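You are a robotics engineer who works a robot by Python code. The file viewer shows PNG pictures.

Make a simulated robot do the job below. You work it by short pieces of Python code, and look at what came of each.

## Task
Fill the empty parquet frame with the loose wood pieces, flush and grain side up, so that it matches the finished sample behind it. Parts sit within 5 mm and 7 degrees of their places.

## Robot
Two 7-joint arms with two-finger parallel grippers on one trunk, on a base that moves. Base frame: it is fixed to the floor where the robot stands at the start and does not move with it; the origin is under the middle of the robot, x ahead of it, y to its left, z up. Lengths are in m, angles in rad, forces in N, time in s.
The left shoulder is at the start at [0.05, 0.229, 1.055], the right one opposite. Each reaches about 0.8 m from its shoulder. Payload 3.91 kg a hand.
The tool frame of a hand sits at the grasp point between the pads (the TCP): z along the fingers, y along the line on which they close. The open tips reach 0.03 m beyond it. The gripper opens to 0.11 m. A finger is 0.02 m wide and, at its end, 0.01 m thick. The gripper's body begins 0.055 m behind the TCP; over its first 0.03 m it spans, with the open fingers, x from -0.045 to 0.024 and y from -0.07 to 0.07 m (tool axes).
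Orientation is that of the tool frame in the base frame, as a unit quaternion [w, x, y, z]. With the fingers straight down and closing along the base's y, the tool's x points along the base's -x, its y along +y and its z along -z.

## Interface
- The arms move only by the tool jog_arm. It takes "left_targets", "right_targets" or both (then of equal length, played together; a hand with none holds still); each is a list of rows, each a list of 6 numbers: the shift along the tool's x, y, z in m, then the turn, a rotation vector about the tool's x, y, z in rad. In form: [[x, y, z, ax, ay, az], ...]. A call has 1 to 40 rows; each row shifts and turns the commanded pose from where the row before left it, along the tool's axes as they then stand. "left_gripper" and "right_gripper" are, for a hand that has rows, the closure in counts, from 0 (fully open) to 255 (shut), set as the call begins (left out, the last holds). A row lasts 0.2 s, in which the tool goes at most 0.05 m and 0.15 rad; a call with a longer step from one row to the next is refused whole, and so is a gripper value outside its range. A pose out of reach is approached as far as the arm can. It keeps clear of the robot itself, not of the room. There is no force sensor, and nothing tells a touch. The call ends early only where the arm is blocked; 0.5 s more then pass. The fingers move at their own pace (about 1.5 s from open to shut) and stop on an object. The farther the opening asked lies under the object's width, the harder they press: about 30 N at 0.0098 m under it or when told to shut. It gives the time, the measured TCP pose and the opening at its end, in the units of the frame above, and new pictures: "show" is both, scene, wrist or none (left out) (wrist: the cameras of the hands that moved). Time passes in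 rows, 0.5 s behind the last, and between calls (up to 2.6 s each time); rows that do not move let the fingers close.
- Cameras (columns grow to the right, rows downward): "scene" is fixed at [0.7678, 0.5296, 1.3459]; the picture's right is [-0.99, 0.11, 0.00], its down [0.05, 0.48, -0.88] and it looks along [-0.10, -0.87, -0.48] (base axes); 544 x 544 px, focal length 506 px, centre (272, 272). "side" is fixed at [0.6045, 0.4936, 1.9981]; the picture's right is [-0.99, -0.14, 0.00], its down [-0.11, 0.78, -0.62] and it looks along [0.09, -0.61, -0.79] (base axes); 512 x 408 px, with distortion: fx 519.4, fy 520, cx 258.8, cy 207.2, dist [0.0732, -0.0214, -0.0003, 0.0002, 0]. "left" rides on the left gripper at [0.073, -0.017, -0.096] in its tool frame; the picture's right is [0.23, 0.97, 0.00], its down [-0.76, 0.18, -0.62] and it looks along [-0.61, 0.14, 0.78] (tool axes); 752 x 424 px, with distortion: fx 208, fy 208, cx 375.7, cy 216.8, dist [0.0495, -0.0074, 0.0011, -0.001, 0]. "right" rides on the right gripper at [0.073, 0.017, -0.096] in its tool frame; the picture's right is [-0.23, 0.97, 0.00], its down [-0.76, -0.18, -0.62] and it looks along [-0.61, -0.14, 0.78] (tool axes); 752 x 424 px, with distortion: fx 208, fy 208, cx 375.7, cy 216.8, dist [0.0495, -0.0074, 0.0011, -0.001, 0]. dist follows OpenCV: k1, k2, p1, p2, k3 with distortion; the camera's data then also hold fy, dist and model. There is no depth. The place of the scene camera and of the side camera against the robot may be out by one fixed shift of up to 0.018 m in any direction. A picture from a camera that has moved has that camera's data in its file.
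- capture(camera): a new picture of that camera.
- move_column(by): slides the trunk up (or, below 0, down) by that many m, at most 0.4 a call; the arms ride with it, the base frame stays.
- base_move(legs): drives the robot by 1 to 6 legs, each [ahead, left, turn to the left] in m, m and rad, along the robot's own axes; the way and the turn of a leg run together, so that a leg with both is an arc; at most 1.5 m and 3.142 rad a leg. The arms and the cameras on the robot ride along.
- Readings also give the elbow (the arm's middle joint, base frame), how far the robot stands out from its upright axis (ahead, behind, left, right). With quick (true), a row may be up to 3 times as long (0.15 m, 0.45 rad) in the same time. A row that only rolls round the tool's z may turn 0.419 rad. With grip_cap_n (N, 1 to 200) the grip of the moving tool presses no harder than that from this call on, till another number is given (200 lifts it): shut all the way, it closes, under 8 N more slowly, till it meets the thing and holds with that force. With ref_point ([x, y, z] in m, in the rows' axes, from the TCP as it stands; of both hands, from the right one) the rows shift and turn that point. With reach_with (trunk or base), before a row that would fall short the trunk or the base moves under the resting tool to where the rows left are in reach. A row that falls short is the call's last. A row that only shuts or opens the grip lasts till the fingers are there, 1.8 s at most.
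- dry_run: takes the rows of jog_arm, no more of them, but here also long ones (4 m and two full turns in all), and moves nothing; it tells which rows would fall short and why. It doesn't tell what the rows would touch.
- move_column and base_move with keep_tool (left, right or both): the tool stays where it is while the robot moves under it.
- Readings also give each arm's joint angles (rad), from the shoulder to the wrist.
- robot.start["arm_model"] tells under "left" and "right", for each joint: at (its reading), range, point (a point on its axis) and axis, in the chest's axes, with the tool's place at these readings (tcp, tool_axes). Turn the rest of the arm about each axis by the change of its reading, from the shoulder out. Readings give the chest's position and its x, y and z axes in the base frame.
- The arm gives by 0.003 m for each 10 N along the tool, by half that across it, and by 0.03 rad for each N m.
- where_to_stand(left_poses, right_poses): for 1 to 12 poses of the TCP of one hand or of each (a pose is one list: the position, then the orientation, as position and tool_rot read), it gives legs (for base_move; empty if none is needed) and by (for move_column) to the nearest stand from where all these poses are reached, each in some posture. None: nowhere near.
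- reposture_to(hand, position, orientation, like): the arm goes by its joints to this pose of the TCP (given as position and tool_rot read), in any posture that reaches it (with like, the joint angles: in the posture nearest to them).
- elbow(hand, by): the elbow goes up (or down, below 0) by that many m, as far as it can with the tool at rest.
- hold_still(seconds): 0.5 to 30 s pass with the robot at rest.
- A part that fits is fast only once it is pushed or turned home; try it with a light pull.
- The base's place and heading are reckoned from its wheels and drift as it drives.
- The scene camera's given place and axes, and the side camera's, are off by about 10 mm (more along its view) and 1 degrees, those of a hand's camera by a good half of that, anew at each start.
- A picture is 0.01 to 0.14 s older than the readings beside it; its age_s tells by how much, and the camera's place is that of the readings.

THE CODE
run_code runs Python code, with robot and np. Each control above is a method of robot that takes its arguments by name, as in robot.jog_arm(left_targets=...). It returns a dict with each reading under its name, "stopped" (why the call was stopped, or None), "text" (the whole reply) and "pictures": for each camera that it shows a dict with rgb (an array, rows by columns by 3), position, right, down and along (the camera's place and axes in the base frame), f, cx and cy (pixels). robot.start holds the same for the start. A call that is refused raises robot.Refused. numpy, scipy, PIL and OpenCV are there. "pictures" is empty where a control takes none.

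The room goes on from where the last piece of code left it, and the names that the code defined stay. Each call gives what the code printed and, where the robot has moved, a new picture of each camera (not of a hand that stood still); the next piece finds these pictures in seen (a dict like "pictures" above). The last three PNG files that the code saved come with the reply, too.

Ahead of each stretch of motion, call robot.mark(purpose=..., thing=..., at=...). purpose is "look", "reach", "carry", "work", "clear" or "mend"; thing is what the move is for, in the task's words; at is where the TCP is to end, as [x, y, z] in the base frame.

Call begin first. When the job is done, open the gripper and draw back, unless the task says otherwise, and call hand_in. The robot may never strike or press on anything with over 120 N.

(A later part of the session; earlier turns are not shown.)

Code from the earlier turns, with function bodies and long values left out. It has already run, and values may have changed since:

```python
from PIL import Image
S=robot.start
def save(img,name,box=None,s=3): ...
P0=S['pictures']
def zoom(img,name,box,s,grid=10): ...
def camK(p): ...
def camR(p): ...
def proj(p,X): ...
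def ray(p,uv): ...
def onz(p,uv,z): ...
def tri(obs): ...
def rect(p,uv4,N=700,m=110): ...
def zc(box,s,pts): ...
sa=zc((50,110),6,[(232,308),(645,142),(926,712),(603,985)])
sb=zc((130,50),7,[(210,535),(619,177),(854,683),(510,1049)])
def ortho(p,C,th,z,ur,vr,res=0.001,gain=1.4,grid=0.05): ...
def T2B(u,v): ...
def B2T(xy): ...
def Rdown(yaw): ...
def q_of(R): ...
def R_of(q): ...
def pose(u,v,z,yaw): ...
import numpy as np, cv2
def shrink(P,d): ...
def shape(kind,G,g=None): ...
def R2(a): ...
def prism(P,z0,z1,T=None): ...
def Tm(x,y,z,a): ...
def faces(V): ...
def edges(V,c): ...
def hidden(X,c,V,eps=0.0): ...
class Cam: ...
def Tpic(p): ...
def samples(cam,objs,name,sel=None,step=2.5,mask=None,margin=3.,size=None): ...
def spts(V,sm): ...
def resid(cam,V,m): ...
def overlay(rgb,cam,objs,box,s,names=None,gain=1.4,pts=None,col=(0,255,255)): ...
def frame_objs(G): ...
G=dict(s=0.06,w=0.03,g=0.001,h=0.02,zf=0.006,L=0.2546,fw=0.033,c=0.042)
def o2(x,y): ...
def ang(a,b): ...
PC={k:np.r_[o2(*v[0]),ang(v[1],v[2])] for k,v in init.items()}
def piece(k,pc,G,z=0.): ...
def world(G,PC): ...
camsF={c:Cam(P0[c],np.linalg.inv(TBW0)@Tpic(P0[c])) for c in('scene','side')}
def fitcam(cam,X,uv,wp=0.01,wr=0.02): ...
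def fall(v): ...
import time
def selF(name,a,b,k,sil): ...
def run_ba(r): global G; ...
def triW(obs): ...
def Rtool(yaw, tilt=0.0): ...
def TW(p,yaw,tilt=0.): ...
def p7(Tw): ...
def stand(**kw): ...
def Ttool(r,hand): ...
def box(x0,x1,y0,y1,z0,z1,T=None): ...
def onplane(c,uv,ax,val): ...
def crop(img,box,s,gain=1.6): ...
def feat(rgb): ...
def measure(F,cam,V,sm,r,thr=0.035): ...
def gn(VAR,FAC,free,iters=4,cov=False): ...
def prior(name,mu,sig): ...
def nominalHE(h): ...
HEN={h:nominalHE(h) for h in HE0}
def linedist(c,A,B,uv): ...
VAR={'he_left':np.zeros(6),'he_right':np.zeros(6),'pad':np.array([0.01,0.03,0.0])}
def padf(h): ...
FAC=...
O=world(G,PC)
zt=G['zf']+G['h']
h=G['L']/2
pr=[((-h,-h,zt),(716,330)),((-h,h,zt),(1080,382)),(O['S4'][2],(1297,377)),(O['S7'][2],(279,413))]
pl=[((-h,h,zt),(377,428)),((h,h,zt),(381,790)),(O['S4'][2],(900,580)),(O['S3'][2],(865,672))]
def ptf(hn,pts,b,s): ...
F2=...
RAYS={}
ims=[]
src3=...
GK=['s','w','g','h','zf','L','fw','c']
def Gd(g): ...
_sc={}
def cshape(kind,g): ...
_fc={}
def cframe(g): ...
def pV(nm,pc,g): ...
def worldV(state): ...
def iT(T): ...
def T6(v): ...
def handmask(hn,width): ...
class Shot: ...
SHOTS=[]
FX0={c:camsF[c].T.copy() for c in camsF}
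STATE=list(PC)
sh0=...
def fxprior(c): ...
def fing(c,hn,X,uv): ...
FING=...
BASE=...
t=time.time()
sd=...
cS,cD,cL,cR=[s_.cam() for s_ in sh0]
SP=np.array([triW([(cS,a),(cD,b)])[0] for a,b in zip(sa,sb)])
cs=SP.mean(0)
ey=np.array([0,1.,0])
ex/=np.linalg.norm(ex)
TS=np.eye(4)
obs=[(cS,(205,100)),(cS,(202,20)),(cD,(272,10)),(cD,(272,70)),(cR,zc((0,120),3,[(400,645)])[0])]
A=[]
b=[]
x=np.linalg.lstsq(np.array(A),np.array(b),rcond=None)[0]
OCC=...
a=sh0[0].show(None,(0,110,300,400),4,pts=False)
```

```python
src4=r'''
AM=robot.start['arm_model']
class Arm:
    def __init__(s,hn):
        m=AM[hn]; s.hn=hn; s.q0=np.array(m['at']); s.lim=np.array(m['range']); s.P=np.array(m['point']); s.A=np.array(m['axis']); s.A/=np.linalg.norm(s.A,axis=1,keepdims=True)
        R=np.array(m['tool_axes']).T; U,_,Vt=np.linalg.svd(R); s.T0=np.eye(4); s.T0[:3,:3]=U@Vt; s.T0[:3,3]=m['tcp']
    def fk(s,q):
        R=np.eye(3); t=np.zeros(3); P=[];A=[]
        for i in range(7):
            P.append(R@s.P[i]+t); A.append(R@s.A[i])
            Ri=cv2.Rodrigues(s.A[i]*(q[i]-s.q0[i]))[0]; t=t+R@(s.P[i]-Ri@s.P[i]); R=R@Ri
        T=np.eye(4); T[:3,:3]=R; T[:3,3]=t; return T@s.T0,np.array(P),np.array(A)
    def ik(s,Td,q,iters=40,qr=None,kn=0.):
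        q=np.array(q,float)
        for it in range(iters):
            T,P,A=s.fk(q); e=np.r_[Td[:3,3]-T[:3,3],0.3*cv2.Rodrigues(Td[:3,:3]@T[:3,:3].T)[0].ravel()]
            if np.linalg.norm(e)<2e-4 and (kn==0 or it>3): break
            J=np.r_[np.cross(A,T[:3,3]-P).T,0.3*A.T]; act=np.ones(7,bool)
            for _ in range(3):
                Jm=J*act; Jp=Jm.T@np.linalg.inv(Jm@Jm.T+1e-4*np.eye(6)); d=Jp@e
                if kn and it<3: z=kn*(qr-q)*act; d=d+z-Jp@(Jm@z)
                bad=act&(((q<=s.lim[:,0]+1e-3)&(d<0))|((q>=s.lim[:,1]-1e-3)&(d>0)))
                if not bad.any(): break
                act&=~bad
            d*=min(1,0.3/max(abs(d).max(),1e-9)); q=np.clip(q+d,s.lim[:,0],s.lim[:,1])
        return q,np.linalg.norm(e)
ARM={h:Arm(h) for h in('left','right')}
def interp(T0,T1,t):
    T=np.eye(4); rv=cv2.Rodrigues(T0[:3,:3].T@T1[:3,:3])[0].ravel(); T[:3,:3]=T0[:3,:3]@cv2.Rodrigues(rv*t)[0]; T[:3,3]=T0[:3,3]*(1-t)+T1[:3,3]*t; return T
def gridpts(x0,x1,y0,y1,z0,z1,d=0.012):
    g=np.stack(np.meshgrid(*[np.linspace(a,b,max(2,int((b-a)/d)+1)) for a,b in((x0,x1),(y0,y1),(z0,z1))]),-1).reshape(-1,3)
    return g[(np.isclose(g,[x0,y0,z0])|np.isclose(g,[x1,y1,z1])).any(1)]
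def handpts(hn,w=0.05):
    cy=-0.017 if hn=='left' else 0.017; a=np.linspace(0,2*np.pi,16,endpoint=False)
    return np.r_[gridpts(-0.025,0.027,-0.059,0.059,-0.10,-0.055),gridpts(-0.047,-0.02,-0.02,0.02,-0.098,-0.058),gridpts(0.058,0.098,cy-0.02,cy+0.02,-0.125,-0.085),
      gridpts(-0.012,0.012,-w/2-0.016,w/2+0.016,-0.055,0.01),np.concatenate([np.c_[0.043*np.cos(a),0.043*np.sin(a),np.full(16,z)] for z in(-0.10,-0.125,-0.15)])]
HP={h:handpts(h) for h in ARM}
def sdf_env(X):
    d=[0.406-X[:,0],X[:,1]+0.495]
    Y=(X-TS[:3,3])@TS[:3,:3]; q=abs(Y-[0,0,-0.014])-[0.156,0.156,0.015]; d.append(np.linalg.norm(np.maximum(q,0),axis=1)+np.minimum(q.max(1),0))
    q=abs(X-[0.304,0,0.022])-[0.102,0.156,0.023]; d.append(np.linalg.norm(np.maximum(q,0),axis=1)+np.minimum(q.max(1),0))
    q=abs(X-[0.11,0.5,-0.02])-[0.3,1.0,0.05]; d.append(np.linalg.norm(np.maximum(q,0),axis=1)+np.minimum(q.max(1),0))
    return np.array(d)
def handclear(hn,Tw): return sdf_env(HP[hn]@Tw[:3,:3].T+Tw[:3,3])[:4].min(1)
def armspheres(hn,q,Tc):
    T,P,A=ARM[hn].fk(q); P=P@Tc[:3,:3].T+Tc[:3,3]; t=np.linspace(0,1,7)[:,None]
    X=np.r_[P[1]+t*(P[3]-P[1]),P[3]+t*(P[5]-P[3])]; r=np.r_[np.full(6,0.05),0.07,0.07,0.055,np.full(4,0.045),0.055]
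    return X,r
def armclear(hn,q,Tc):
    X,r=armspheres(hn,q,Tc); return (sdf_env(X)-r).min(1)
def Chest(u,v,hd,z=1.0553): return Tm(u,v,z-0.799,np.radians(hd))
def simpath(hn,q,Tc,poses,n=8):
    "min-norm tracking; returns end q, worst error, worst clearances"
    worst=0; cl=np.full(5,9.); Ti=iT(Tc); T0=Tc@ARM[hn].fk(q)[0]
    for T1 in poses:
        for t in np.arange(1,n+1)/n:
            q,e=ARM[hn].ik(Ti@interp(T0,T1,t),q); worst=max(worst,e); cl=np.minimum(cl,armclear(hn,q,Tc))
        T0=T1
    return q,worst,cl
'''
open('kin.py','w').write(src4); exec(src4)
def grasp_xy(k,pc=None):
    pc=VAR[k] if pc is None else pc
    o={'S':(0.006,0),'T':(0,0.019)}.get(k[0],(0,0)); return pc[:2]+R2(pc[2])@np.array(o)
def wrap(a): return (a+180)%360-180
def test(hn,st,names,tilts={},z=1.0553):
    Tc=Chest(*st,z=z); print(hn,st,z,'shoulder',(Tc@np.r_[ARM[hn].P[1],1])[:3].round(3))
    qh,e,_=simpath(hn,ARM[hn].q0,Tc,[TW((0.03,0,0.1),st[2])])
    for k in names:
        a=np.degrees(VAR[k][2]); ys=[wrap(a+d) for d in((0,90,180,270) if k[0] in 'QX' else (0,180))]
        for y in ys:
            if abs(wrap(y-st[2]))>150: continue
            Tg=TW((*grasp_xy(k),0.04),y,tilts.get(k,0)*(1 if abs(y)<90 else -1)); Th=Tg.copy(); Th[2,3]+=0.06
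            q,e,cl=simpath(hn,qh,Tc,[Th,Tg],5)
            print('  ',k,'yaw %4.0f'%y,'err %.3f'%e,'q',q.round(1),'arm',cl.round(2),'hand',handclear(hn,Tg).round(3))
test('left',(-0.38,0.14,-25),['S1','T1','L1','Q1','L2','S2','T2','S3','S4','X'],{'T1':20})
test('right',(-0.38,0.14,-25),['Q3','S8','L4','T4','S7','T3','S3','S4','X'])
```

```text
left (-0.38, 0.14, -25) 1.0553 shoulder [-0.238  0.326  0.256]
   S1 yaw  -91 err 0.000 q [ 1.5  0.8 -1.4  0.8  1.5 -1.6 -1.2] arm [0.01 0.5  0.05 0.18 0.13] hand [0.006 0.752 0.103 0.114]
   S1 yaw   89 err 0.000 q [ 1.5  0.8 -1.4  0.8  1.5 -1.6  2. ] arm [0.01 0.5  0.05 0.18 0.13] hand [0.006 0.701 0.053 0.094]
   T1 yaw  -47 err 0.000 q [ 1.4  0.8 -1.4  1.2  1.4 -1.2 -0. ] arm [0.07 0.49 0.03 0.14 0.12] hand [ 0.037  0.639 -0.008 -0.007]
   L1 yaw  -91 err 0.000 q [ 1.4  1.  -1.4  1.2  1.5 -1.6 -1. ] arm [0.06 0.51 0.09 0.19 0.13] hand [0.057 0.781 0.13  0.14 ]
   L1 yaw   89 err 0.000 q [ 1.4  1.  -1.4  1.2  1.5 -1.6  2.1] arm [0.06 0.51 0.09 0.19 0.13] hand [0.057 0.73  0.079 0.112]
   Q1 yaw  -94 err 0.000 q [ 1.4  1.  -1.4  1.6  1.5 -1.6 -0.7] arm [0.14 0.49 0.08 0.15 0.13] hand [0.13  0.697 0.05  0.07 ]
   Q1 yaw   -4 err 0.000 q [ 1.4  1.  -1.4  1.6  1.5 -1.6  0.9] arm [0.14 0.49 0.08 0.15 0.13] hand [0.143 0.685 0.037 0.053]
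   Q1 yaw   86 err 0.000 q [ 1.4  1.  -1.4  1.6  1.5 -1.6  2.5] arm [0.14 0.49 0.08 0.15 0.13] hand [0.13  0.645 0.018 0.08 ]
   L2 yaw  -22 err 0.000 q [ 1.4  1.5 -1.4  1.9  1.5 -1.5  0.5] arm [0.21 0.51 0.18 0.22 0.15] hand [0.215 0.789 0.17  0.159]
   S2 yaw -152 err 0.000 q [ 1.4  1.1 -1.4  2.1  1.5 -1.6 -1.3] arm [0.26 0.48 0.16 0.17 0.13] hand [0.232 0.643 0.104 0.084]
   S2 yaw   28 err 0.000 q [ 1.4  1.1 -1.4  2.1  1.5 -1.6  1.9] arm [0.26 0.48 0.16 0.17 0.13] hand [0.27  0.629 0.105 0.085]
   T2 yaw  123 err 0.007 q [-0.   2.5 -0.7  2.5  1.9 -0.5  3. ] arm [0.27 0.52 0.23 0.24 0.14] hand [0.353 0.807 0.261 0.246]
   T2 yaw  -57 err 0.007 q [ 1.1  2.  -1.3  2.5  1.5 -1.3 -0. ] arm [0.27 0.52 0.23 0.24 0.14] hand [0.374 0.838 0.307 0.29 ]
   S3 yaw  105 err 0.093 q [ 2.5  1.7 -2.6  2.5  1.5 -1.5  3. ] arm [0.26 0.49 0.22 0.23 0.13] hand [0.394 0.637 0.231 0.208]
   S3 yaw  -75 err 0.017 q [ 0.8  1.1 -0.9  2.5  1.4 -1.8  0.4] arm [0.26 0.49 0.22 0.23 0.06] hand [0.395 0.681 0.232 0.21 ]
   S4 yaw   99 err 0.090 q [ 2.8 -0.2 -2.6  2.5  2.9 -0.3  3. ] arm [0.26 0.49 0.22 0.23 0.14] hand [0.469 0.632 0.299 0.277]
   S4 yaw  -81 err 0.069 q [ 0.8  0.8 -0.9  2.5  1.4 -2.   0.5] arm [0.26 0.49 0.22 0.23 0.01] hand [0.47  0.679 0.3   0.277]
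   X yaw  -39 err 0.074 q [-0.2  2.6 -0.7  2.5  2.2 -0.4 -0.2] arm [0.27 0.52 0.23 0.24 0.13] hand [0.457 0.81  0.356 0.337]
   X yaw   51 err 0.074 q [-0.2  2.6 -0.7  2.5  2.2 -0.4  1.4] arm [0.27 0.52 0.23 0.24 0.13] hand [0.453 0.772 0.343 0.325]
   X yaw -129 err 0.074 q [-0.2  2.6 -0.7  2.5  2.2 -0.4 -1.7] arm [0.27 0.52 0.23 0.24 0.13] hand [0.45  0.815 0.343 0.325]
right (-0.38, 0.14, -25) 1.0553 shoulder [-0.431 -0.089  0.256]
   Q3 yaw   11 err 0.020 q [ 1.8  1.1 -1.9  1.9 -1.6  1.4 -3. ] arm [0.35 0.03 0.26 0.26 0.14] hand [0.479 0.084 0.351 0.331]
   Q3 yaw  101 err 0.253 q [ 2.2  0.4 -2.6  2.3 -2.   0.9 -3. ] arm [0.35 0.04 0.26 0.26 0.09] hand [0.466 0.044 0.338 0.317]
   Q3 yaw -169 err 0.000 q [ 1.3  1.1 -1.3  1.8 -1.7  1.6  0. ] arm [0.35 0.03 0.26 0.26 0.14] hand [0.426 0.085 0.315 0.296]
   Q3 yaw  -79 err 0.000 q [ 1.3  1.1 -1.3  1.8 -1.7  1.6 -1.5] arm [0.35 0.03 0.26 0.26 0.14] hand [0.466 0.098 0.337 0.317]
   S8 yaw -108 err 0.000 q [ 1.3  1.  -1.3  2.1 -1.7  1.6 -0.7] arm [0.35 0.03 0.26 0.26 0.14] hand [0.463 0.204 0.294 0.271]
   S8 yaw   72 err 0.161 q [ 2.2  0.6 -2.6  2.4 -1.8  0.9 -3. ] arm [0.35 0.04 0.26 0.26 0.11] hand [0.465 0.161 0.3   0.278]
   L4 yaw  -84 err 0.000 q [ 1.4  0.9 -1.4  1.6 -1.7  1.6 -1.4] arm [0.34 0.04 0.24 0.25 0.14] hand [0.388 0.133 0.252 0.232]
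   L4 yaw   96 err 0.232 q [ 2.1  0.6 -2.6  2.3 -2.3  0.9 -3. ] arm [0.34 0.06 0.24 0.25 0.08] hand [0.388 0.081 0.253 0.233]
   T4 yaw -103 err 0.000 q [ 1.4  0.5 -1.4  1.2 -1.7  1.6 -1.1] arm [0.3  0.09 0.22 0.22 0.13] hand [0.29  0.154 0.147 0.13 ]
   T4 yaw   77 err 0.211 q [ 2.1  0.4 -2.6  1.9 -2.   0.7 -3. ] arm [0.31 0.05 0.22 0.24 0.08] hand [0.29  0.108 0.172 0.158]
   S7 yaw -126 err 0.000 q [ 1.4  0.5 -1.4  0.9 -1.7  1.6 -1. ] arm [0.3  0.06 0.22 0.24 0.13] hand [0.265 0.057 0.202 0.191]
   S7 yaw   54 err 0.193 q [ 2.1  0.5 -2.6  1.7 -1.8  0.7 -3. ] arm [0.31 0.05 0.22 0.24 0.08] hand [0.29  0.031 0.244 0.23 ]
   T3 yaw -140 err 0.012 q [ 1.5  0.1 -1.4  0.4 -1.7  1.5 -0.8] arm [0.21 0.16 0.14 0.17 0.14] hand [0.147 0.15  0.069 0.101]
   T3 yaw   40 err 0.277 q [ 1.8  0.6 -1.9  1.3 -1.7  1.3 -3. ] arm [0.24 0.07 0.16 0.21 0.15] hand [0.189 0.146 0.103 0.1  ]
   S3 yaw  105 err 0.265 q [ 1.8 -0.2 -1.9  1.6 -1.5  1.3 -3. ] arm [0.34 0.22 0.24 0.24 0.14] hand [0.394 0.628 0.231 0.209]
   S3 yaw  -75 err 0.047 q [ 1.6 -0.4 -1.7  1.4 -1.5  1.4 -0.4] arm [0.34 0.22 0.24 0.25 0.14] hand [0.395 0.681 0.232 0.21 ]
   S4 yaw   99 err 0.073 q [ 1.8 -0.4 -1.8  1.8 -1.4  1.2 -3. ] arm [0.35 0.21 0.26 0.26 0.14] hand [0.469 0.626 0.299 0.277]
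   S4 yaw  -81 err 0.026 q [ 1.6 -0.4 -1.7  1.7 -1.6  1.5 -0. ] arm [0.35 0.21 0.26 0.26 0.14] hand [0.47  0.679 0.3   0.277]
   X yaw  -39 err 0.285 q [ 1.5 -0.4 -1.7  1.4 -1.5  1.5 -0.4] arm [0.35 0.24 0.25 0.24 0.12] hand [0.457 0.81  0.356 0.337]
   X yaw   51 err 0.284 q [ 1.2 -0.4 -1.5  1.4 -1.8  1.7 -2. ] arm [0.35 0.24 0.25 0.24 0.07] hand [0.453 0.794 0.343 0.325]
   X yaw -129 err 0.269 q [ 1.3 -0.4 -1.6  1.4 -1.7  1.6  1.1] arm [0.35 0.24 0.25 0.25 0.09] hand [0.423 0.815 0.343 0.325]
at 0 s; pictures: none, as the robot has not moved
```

```python
def slots(g):
    s,w=g[0],g[1]; p=s+w; sc=g[5]/(8**.5*p); out={}
    base={'A':((0,p+p/2),180),'B':((p/2,p),90),'L':((p/2,p/2),0),'Q':((0,p),90),'T':((p,p),135)}
    for k in range(4):
        for n,(ab,a) in base.items():
            r=np.radians(45+90*k); out[n+str(k)]=np.r_[R2(r)@np.array(ab)*sc,np.radians(wrap(a+45+90*k))]
    out['X']=np.array([0,0,np.pi/4]); return out
SL=slots(VAR['G'])
KIND=lambda sl:{'A':'S','B':'S'}.get(sl[0],sl[0])
img=np.full((700,700,3),255,np.uint8)
def topx(P): return np.c_[350-P[:,1]*2400,350-P[:,0]*2400].astype(np.int32)
for n,V in cframe(VAR['G']).items(): cv2.polylines(img,[topx(V[:len(V)//2])],True,(0,0,0))
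for n,pc in SL.items():
    V=pV(KIND(n),pc,VAR['G']); cv2.polylines(img,[topx(V[:len(V)//2])],True,(200,0,0)); cv2.putText(img,n,tuple(int(x) for x in topx(V.mean(0)[None])[0]-[10,-5]),0,0.5,(0,0,200))
Image.fromarray(img).save('a.png')
def chk(hn,st,z,seq,q=None):
    Tc=Chest(*st,z=z); print(hn,st,z,'shoulder',(Tc@np.r_[ARM[hn].P[1],1])[:3].round(3)); q=ARM[hn].q0 if q is None else q
    T=Tc@ARM[hn].fk(q)[0]; y0=np.degrees(np.arctan2(-T[1,0],-T[0,0])); p0=T[:3,3]; t0=0
    for k,y,tl,sl,y2 in seq:
        d=np.radians(y2-y); pcs=np.r_[SL[sl][:2],VAR[k][2]+d]; assert abs(wrap(np.degrees(pcs[2]-SL[sl][2])*{'L':2,'Q':2,'X':4}.get(k[0],1)))<8,(k,np.degrees(pcs[2]-SL[sl][2]))
        for nm,xy,yy,zz in((k,grasp_xy(k),y,0.04),(sl,grasp_xy(k,pcs),y2,0.06)):
            ps=[TW(np.r_[p0[:2]*(1-t)+xy*t,0.11],y0*(1-t)+yy*t,t0*(1-t)+tl*t) for t in np.linspace(0,1,4)]+[TW((*xy,zz),yy,tl)]
            q,e,cl=simpath(hn,q,Tc,ps,3); hc=np.min([handclear(hn,interp(a,b,t)) for a,b in zip(ps,ps[1:]) for t in(0.3,0.6,1)],0)
            print('  ',nm,'yaw %4.0f'%yy,'err %.3f'%e,'q',q.round(1),'arm',cl.round(2),'hand',hc.round(3)); p0=np.r_[xy,zz]; y0=yy; t0=tl
s1=(-0.38,0.16,-25); s2=(-0.38,0.05,36)
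chk('right',s1,1.0553,[('S8',-108,0,'A1',-45),('S7',-126,0,'B1',-135),('T4',-102,0,'T1',-90),('Q3',-79,0,'Q1',-45),('L4',-84,0,'L1',-45)])
chk('left',s1,1.0553,[('S2',-152,0,'A2',45),('S1',-91,0,'B2',-45),('Q1',-4,0,'Q2',45),('T1',-47,30,'T2',-180),('L2',-22,0,'L2',45),('L1',-90,0,'L3',-45)])
chk('left',s2,1.13,[('S4',-81,0,'A0',45),('S3',-75,0,'B0',-45),('T2',-57,0,'T0',0),('X',-39,0,'X',-45)])
chk('right',s2,1.13,[('S6',-90,0,'B3',45),('S5',-2,15,'A3',-45),('T3',-140,0,'T3',-270),('Q4',-11,15,'Q3',-45),('Q2',-11,18,'Q0',45),('L3',-18,0,'L0',45)])
```

```text
right (-0.38, 0.16, -25) 1.0553 shoulder [-0.431 -0.069  0.256]
   S8 yaw -108 err 0.000 q [ 1.3  1.1 -1.3  2.  -1.7  1.6 -0.7] arm [0.47 0.05 0.35 0.33 0.15] hand [0.464 0.204 0.295 0.272]
   A1 yaw  -45 err 0.000 q [ 1.4  0.6 -1.4  2.1 -1.7  1.7 -1.4] arm [0.44 0.05 0.32 0.3  0.12] hand [0.434 0.219 0.263 0.24 ]
   S7 yaw -126 err 0.000 q [ 1.4  0.5 -1.3  0.8 -1.8  1.6 -1.1] arm [0.3  0.06 0.27 0.27 0.13] hand [0.265 0.057 0.202 0.191]
   B1 yaw -135 err 0.000 q [ 1.3  0.5 -1.3  2.1 -1.7  1.8  0.4] arm [0.3  0.06 0.28 0.29 0.1 ] hand [0.279 0.091 0.194 0.194]
   T4 yaw -102 err 0.000 q [ 1.4  0.5 -1.3  1.2 -1.8  1.6 -1.2] arm [0.3  0.1  0.22 0.22 0.1 ] hand [0.29  0.155 0.148 0.131]
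   T1 yaw  -90 err 0.000 q [ 1.3  0.4 -1.4  2.1 -1.7  1.8 -0.3] arm [0.3  0.1  0.23 0.23 0.09] hand [0.306 0.184 0.185 0.165]
   Q3 yaw  -79 err 0.000 q [ 1.2  1.1 -1.2  1.8 -1.7  1.6 -1.6] arm [0.45 0.05 0.34 0.32 0.1 ] hand [0.452 0.098 0.295 0.272]
   Q1 yaw  -45 err 0.000 q [ 1.3  0.5 -1.3  2.  -1.7  1.8 -1.3] arm [0.41 0.05 0.29 0.28 0.1 ] hand [0.408 0.126 0.238 0.215]
   L4 yaw  -84 err 0.000 q [ 1.3  0.9 -1.2  1.6 -1.8  1.7 -1.5] arm [0.39 0.06 0.3  0.29 0.11] hand [0.389 0.133 0.244 0.221]
   L1 yaw  -45 err 0.000 q [ 1.3  0.3 -1.4  1.9 -1.7  1.8 -1.2] arm [0.39 0.06 0.29 0.28 0.09] hand [0.389 0.164 0.238 0.215]
left (-0.38, 0.16, -25) 1.0553 shoulder [-0.238  0.346  0.256]
   S2 yaw -152 err 0.000 q [ 1.3  1.  -1.4  2.   1.5 -1.6 -1.2] arm [0.26 0.58 0.16 0.17 0.12] hand [0.233 0.585 0.104 0.084]
   A2 yaw   45 err 0.000 q [ 1.5  0.  -1.4  1.1  1.4 -1.6  2.2] arm [0.26 0.35 0.15 0.18 0.13] hand [0.251 0.312 0.092 0.069]
   S1 yaw  -91 err 0.000 q [ 1.5  0.7 -1.4  0.8  1.5 -1.6 -1.1] arm [0.01 0.35 0.03 0.18 0.13] hand [ 0.006  0.364 -0.008  0.055]
   B2 yaw  -45 err 0.000 q [ 1.5  0.  -1.5  1.2  1.5 -1.6  0.9] arm [0.01 0.34 0.04 0.18 0.13] hand [0.036 0.34  0.003 0.055]
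   Q1 yaw   -4 err 0.000 q [ 1.4  1.  -1.4  1.5  1.5 -1.6  0.9] arm [0.14 0.34 0.08 0.15 0.13] hand [0.143 0.373 0.037 0.053]
   Q2 yaw   45 err 0.000 q [ 1.5  0.1 -1.4  1.3  1.4 -1.7  2.4] arm [0.14 0.38 0.08 0.17 0.13] hand [0.159 0.338 0.043 0.055]
   T1 yaw  -47 err 0.000 q [ 1.4  0.9 -1.4  1.3  1.4 -1.   0. ] arm [0.09 0.38 0.06 0.13 0.12] hand [ 0.043  0.369 -0.014 -0.007]
   T2 yaw -180 err 0.000 q [ 1.4 -0.  -1.4  1.   1.9 -1.7 -1.7] arm [0.09 0.34 0.06 0.15 0.12] hand [ 0.067  0.333 -0.015  0.05 ]
   L2 yaw  -22 err 0.000 q [ 1.5  1.4 -1.6  1.9  1.5 -1.5  0.6] arm [0.21 0.34 0.15 0.17 0.12] hand [0.215 0.381 0.115 0.098]
   L2 yaw   45 err 0.000 q [ 1.6  0.1 -1.6  1.5  1.6 -1.5  2.6] arm [0.21 0.38 0.19 0.2  0.16] hand [0.229 0.338 0.134 0.113]
   L1 yaw  -90 err 0.000 q [ 1.5  1.  -1.6  1.2  1.6 -1.5 -0.9] arm [0.06 0.38 0.09 0.2  0.15] hand [0.057 0.391 0.05  0.061]
   L3 yaw  -45 err 0.000 q [ 1.6  0.4 -1.6  1.6  1.6 -1.6  0.9] arm [0.06 0.44 0.09 0.19 0.15] hand [0.078 0.436 0.039 0.055]
left (-0.38, 0.05, 36) 1.13 shoulder [-0.474  0.265  0.331]
   S4 yaw  -81 err 0.000 q [ 1.3  0.3 -1.7  2.   1.3 -1.5 -0.3] arm [0.48 0.67 0.35 0.33 0.15] hand [0.469 0.679 0.3   0.277]
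   A0 yaw   45 err 0.000 q [ 1.2 -0.2 -1.6  1.7  1.2 -1.7  2.1] arm [0.45 0.53 0.32 0.31 0.13] hand [0.442 0.487 0.271 0.248]
   S3 yaw  -75 err 0.000 q [ 1.3  0.2 -1.6  1.7  1.3 -1.5 -0.4] arm [0.4  0.53 0.29 0.27 0.14] hand [0.395 0.513 0.232 0.21 ]
   B0 yaw  -45 err 0.000 q [ 1.3 -0.2 -1.6  1.5  1.3 -1.6  0.3] arm [0.39 0.54 0.27 0.26 0.16] hand [0.381 0.531 0.213 0.191]
   T2 yaw  -57 err 0.000 q [ 1.3  0.4 -1.6  1.5  1.4 -1.5 -0.5] arm [0.38 0.54 0.28 0.27 0.15] hand [0.375 0.562 0.229 0.206]
   T0 yaw    0 err 0.000 q [ 1.3 -0.3 -1.6  1.3  1.3 -1.6  1. ] arm [0.35 0.54 0.24 0.23 0.16] hand [0.359 0.539 0.194 0.171]
   X yaw  -39 err 0.000 q [ 1.3  0.6 -1.6  1.9  1.3 -1.5 -0. ] arm [0.35 0.54 0.25 0.24 0.15] hand [0.369 0.565 0.224 0.205]
   X yaw  -45 err 0.104 q [ 1.3 -0.4 -1.6  1.3  1.3 -1.6  0.4] arm [0.35 0.5  0.24 0.23 0.15] hand [0.347 0.436 0.181 0.159]
right (-0.38, 0.05, 36) 1.13 shoulder [-0.205 -0.106  0.331]
   S6 yaw  -90 err 0.000 q [ 1.1  1.7 -1.4  1.6 -1.5  1.2 -1.1] arm [0.13 0.05 0.07 0.15 0.15] hand [0.124 0.202 0.005 0.055]
   B3 yaw   45 err 0.000 q [ 1.1  1.2 -1.3  2.1 -1.8  1.5 -2.4] arm [0.13 0.05 0.08 0.17 0.17] hand [0.132 0.227 0.023 0.055]
   S5 yaw   -2 err 0.000 q [ 1.   1.5 -1.4  1.2 -1.6  1.  -2.7] arm [0.07 0.07 0.06 0.16 0.14] hand [ 0.049  0.163 -0.002  0.053]
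   A3 yaw  -45 err 0.000 q [ 1.1  0.9 -1.3  2.  -2.   1.8 -0.6] arm [0.07 0.07 0.06 0.16 0.14] hand [ 0.072  0.199 -0.014  0.052]
   T3 yaw -140 err 0.000 q [ 0.9  1.9 -1.5  1.8 -1.5  1.  -0.2] arm [0.19 0.03 0.13 0.16 0.15] hand [0.147 0.15  0.056 0.059]
   T3 yaw -270 err 0.000 q [ 0.9  1.3 -1.1  2.1 -1.8  1.5  3. ] arm [0.19 0.03 0.14 0.17 0.17] hand [0.147 0.176 0.066 0.058]
Traceback (most recent call last):
  File "code19", line 30, in <module>
    chk('right',s2,1.13,[('S6',-90,0,'B3',45),('S5',-2,15,'A3',-45),('T3',-140,0,'T3',-270),('Q4',-11,15,'Q3',-45),('Q2',-11,18,'Q0',45),('L3',-18,0,'L0',45)])
    ~~~^^^^^^^^^^^^^^^^^^^^^^^^^^^^^^^^^^^^^^^^^^^^^^^^^^^^^^^^^^^^^^^^^^^^^^^^^^^^^^^^^^^^^^^^^^^^^^^^^^^^^^^^^^^^^^^^^^^^^^^^^^^^^^^^^^^^^^^^^^^^^^^^^^^^^^^^
  File "code19", line 21, in chk
    d=np.radians(y2-y); pcs=np.r_[SL[sl][:2],VAR[k][2]+d]; assert abs(wrap(np.degrees(pcs[2]-SL[sl][2])*{'L':2,'Q':2,'X':4}.get(k[0],1)))<8,(k,np.degrees(pcs[2]-SL[sl][2]))
                                                                  ^^^^^^^^^^^^^^^^^^^^^^^^^^^^^^^^^^^^^^^^^^^^^^^^^^^^^^^^^^^^^^^^^^^^^^^^^
AssertionError: ('Q4', np.float64(-90.10166675063263))
at 0 s; pictures: a.png
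```

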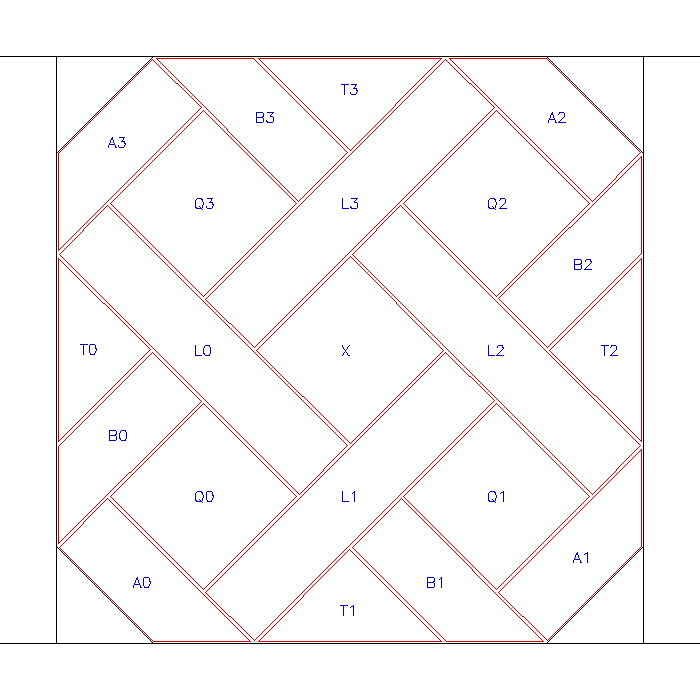

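```python
def baseW(r,st):
    c=r['chest position']; ax=np.array(r['chest axes']); T=np.eye(4); T[:3,:3]=Tm(0,0,0,np.arctan2(ax[0][1],ax[0][0]))[:3,:3]; T[:3,3]=c
    return iT(Tm(*VAR[st]))@T
def leg_to(r,st,goal):
    D=iT(baseW(r,st))@Chest(*goal); th=np.arctan2(D[1,0],D[0,0])
    d=R2(-th/2)@D[:2,3]*((th/2)/np.sin(th/2) if abs(th)>1e-6 else 1); return [float(d[0]),float(d[1]),float(th)]
leg=leg_to(S,'st0',s1); print(leg)
TBW=Tm(*VAR['st0'])
pt=TBW@np.r_[grasp_xy('S8'),0.04,1]
robot.mark(purpose='reach',thing='short dark wood piece',at=[float(x) for x in pt[:3]])
R=robot.base_move(legs=[leg]); print(R['text'])
W=baseW(R,'st0'); print(W[:3,3],np.degrees(np.arctan2(W[1,0],W[0,0])))
```

```text
[0.3711302395659214, 0.08933132900454624, -0.8886358891597221]
time_s: 2.8
left_position: [0.7744, -0.3081, 1.0525]
left_tool_rot: [0.0, 0.438, 0.899, 0.0]
left_width: 0.1102
left_joint angles: [1.766, 0.705, -1.227, 1.703, 1.801, -2.011, 1.079]
left_elbow: [0.8633, -0.0526, 1.1104]
right_position: [0.4522, -0.4184, 1.0453]
right_tool_rot: [0.0, 0.438, 0.899, 0.0]
right_width: 0.1102
right_joint angles: [1.714, 0.646, -1.07, 2.079, -1.152, 2.011, -1.585]
right_elbow: [0.2288, -0.5713, 1.1004]
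trunk travel left (down, up): [-0.275, 0.228]
robot x, y, heading: [0.3582, -0.0784, -0.906]
stands out: [0.483, 0.295, 0.485, 0.471]
chest position: [0.3567, -0.0792, 1.0554]
chest axes: [[0.6162, -0.7876, 0.0004], [0.7876, 0.6162, -0.0002], [-0.0001, 0.0004, 1.0]]
[-0.38320364  0.15555294  0.25653895] -26.046110863286554
at 3 s; pictures: scene, right, left, side
```

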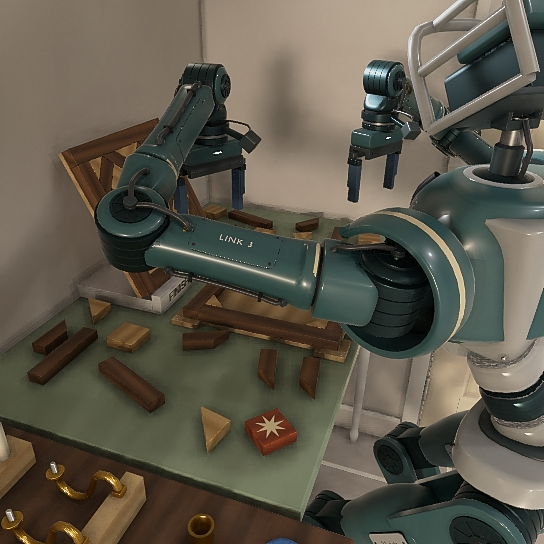

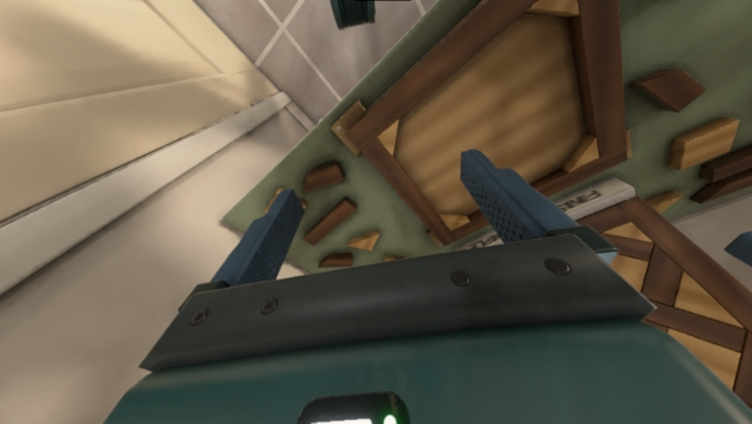

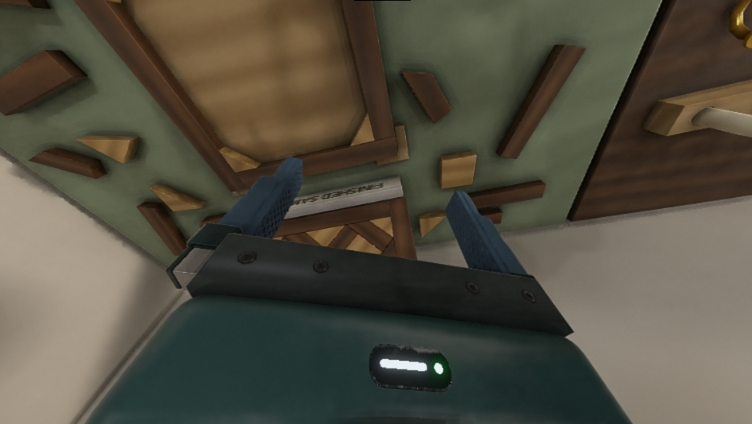

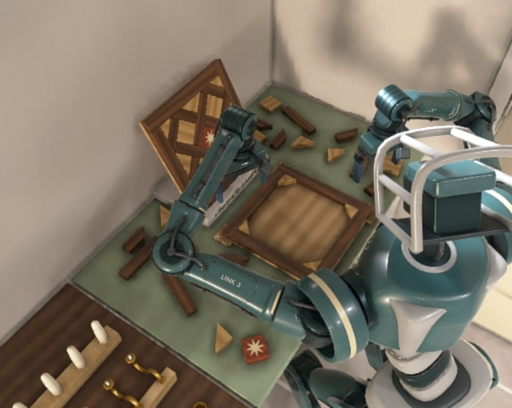

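```python
def Tchest(r):
    ax=np.array(r['chest axes']).T; U,_,Vt=np.linalg.svd(ax); T=np.eye(4); T[:3,:3]=U@Vt; T[:3,3]=r['chest position']; return T
def v6(T): return np.r_[T[:3,3],cv2.Rodrigues(T[:3,:3])[0].ravel()]
def cmp(r,pics):
    for hn in pics:
        if hn not in HEN: continue
        A=Ttool(r,hn); B=Tpic(pics[hn])@iT(HEN[hn]); C=Tchest(r)@ARM[hn].fk(r[hn+'_joint angles'])[0]
        print(hn,'pic-read',(v6(iT(A)@B)*1e3).round(1),'fk-read',(v6(iT(A)@C)*1e3).round(1),'fk-pic',(v6(iT(B)@C)*1e3).round(1))
cmp(S,P0); cmp(R,seen)
print(R['pictures'].keys())
for i in range(2):
    c=robot.capture(camera='right'); print(c.keys(),{k:v for k,v in c['pictures']['right'].items() if k in('position','right','along')})
print({k:v for k,v in seen['right'].items() if k in('position','right','along')})
```

```text
right pic-read [-0.8  0.8  0.7  0.   0.   0. ] fk-read [-0.6 -0.8  0.3  0.7  0.6 -1.1] fk-pic [ 0.2 -1.6 -0.4  0.7  0.6 -1.1]
left pic-read [ 0.3 -1.9  0.2  0.   0.   0. ] fk-read [ 0.1 -0.7 -0.2 -0.9  0.5 -1.1] fk-pic [-0.2  1.2 -0.4 -0.9  0.5 -1.1]
right pic-read [-0.9 -1.  -1.9  1.2  0.2  2.1] fk-read [ 0.1 -0.1 -1.6  0.9  0.2 -0.9] fk-pic [ 1.1  0.9  0.3 -0.3 -0.  -3.1]
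left pic-read [-2.  -1.4  0.7  1.3 -2.2  1.6] fk-read [ 0.4 -0.3  0.5  0.1  0.6 -2.7] fk-pic [ 2.4  1.1 -0.2 -1.2  2.8 -4.3]
dict_keys(['scene'])
dict_keys(['stopped', 'text', 'taken', 'pictures']) {'position': array([ 0.4206, -0.3517,  1.1432]), 'right': array([ 0.9076,  0.4197, -0.0011]), 'along': array([ 0.2606, -0.5656, -0.7825])}
dict_keys(['stopped', 'text', 'taken', 'pictures']) {'position': array([ 0.4206, -0.3517,  1.1432]), 'right': array([ 0.9076,  0.4197, -0.0011]), 'along': array([ 0.2606, -0.5656, -0.7825])}
{'position': array([ 0.4206, -0.3517,  1.1432]), 'right': array([ 0.9076,  0.4197, -0.0011]), 'along': array([ 0.2606, -0.5656, -0.7825])}
at 3 s; pictures: none, as the robot has not moved
```

```python
def henom(hn):
    sy=-1 if hn=='left' else 1; d=-np.array([0.073,sy*0.017,0]); d/=np.linalg.norm(d); cz=0.7826
    al=d*np.sqrt(1-cz*cz)+[0,0,cz]; ri=np.array([d[1],-d[0],0]); T=np.eye(4); T[:3,:3]=np.c_[ri,np.cross(al,ri),al]; T[:3,3]=0.073,sy*0.017,-0.096; return T
HNOM={h:henom(h) for h in HEN}; print([(v6(iT(HNOM[h])@HEN[h])*1e3).round(1) for h in HEN])
def toolest(r,hn,pic=None):
    A=Ttool(r,hn); Ts=[A,Tchest(r)@ARM[hn].fk(r[hn+'_joint angles'])[0]]; w=[1,0.6]
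    if pic is not None: Ts.append(Tpic(pic)@iT(HNOM[hn])); w.append(0.8)
    return A@T6(np.average([v6(iT(A)@T) for T in Ts],0,w))
VAR['st1']=VAR['st0'].copy(); ST='st1'
def allfac(): return BASE+sum([s_.fac for s_ in SHOTS],[])
for hn,s_ in zip(('left','right'),sh0[2:]): s_.Tt=toolest(S,hn,P0[hn])
sh1=[Shot(seen[hn],hn,toolest(R,hn,seen[hn]),'st1',STATE,0.11) for hn in('left','right')]
Image.fromarray(np.vstack([s_.show(None,(0,0,752,300),2.2) for s_ in sh1])).save('a.png')
for r_ in(8,6,4,3):
    for s_ in sh1: s_.meas(r_)
    gn(VAR,sum([s_.fac for s_ in sh1],[]),['st1']+[s_.id for s_ in sh1]); print([s_.rms() for s_ in sh1],VAR['st1'].round(4))
Image.fromarray(np.vstack([s_.show(None,(0,0,752,300),2.2) for s_ in sh1])).save('a.png')
```

```text
[array([0. , 0. , 0. , 0.2, 2.3, 0.3]), array([ 0. ,  0. ,  0. , -0.2,  0.1,  0.1])]
[(651, 0.23), (526, 0.39)] [ 0.6321 -0.3898  0.7975 -0.4531]
[(643, 0.2), (527, 0.35)] [ 0.6321 -0.39    0.7975 -0.4532]
[(638, 0.19), (532, 0.33)] [ 0.6321 -0.39    0.7975 -0.4533]
[(637, 0.18), (534, 0.31)] [ 0.6321 -0.3899  0.7974 -0.4536]
at 3 s; pictures: a.png
```

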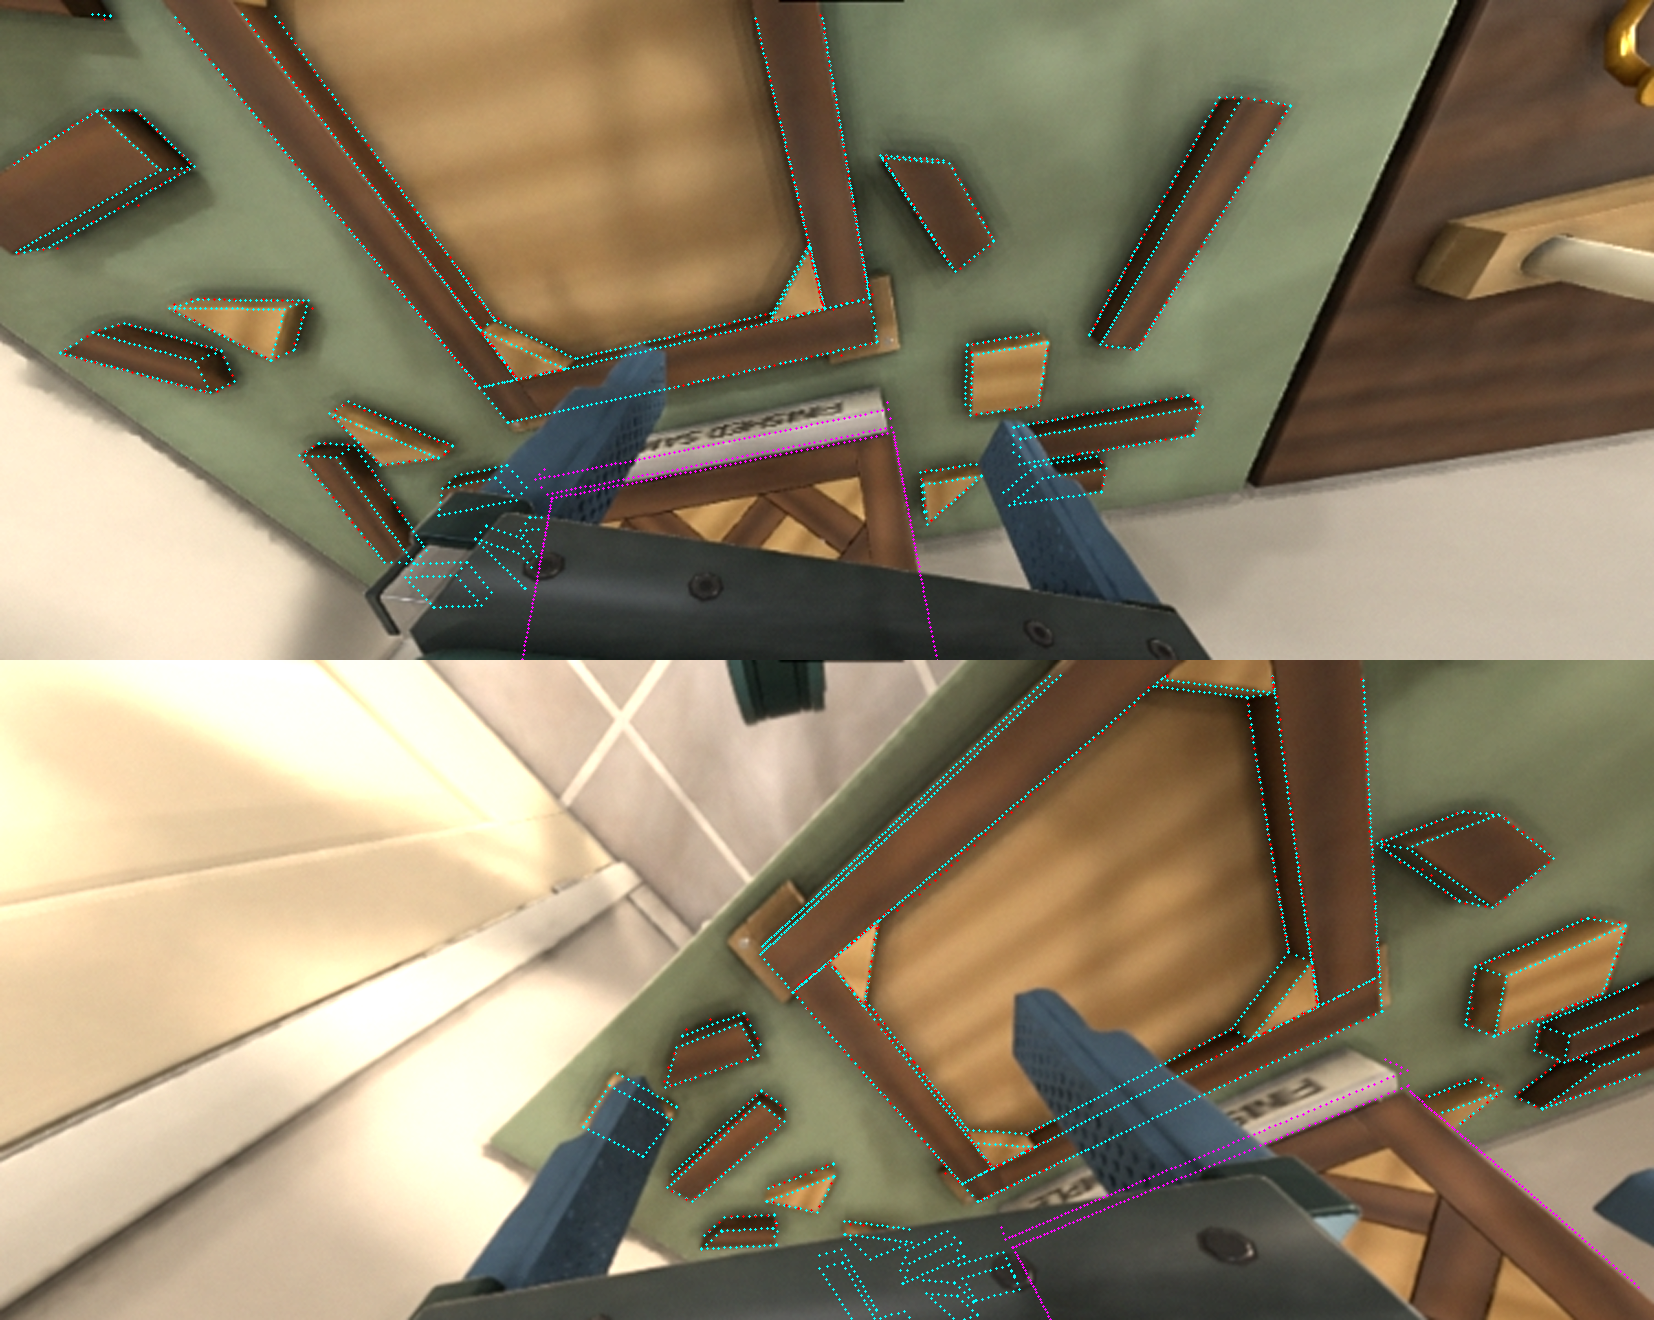

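```python
def padV(pd,w,sg):
    a,b=sorted((sg*(w/2+pd[2]),sg*(w/2+pd[2]+0.004))); return box(-pd[0],pd[0],a,b,-0.015,pd[1])
def padfac(s_,r=2.):
    out=[]; hn=s_.hn; c=Cam(s_.p,HEN[hn]@T6(VAR['he_'+hn]))
    for sg in(-1,1):
        i0,i1=(0,1) if sg>0 else (3,2)
        sm=np.array([(i0,i1,t) for t in np.linspace(0.2,0.8,5)]+[(i0,i0+4,t) for t in np.linspace(0.08,0.8,10)])
        m=measure(s_.F,c,padV(VAR['pad'],s_.width,sg),sm,r,0.06)
        if len(m[0]): out.append((lambda he,pd,m=m,sg=sg:resid(Cam(s_.p,HEN[hn]@T6(he)),padV(pd,s_.width,sg),m)/0.7,['he_'+hn,'pad'],1.))
    return out
for s_ in SHOTS: s_.extra=[]
def allfac(): return BASE+sum([s_.fac+s_.extra for s_ in SHOTS],[])
BASE.append((lambda a,b:np.array([(a[2]-b[2])/0.0003]),['st0','st1'],None))
for it in range(3):
    for s_ in SHOTS:
        s_.meas(1.8 if s_.hn in HEN else 1.5)
        if s_.hn in HEN: s_.extra=padfac(s_)
    sd=gn(VAR,allfac(),VAR,iters=4,cov=True)
    print([s_.rms() for s_ in SHOTS])
np.set_printoptions(suppress=True,linewidth=160)
for k in['G','st0','st1','he_left','he_right','pad']: print(k,(VAR[k]*1e3).round(2),(sd[k]*1e3).round(2))
for s_ in SHOTS[2:]: print((VAR[s_.id]*1e3).round(1),[np.median(f[0](*[VAR[v] for v in f[1]])).round(2) for f in s_.extra])
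Image.fromarray(np.vstack([crop(seen['left']['rgb'],(60,20,480,210),4,1.6),crop(seen['right']['rgb'],(280,0,700,200),4,1.6)])).save('a.png')
```

```text
[(884, 0.14), (690, 0.14), (245, 0.12), (206, 0.15), (642, 0.14), (506, 0.23)]
[(885, 0.14), (686, 0.14), (244, 0.11), (206, 0.15), (639, 0.14), (508, 0.23)]
[(886, 0.14), (687, 0.14), (244, 0.11), (206, 0.15), (641, 0.14), (509, 0.23)]
G [ 56.28  30.06   1.28  18.75   8.78 243.89  32.34  39.76] [0.17 0.14 0.13 0.09 0.13 0.46 0.09 0.26]
st0 [ 633.54 -386.11  798.93 -452.19] [0.83 0.95 0.73 1.42]
st1 [ 632.41 -389.46  798.82 -454.43] [0.43 0.47 0.76 1.49]
he_left [ -1.63   1.31  -8.96  -5.63 -10.11   5.6 ] [0.22 0.34 0.51 1.22 1.3  1.17]
he_right [-1.52  1.42  4.57 -8.14 11.8   6.91] [0.23 0.34 0.49 1.29 1.42 1.1 ]
pad [ 9.62 29.73  0.34] [0.09 0.45 0.17]
[ 0.5  0.1  0.1  0.6 -0.6  0.3] [np.float64(-0.09), np.float64(0.11)]
[ 0.5  0.2 -0.1  0.6  0.9  0.1] [np.float64(0.17), np.float64(0.02)]
[ 0.1 -0.3  0.1 -0.6  0.2  0.2] [np.float64(-0.03), np.float64(0.07)]
[-0.1  0.3 -0.4 -0.1 -1.1 -0.3] [np.float64(-0.13), np.float64(-0.0)]
at 3 s; pictures: a.png
```

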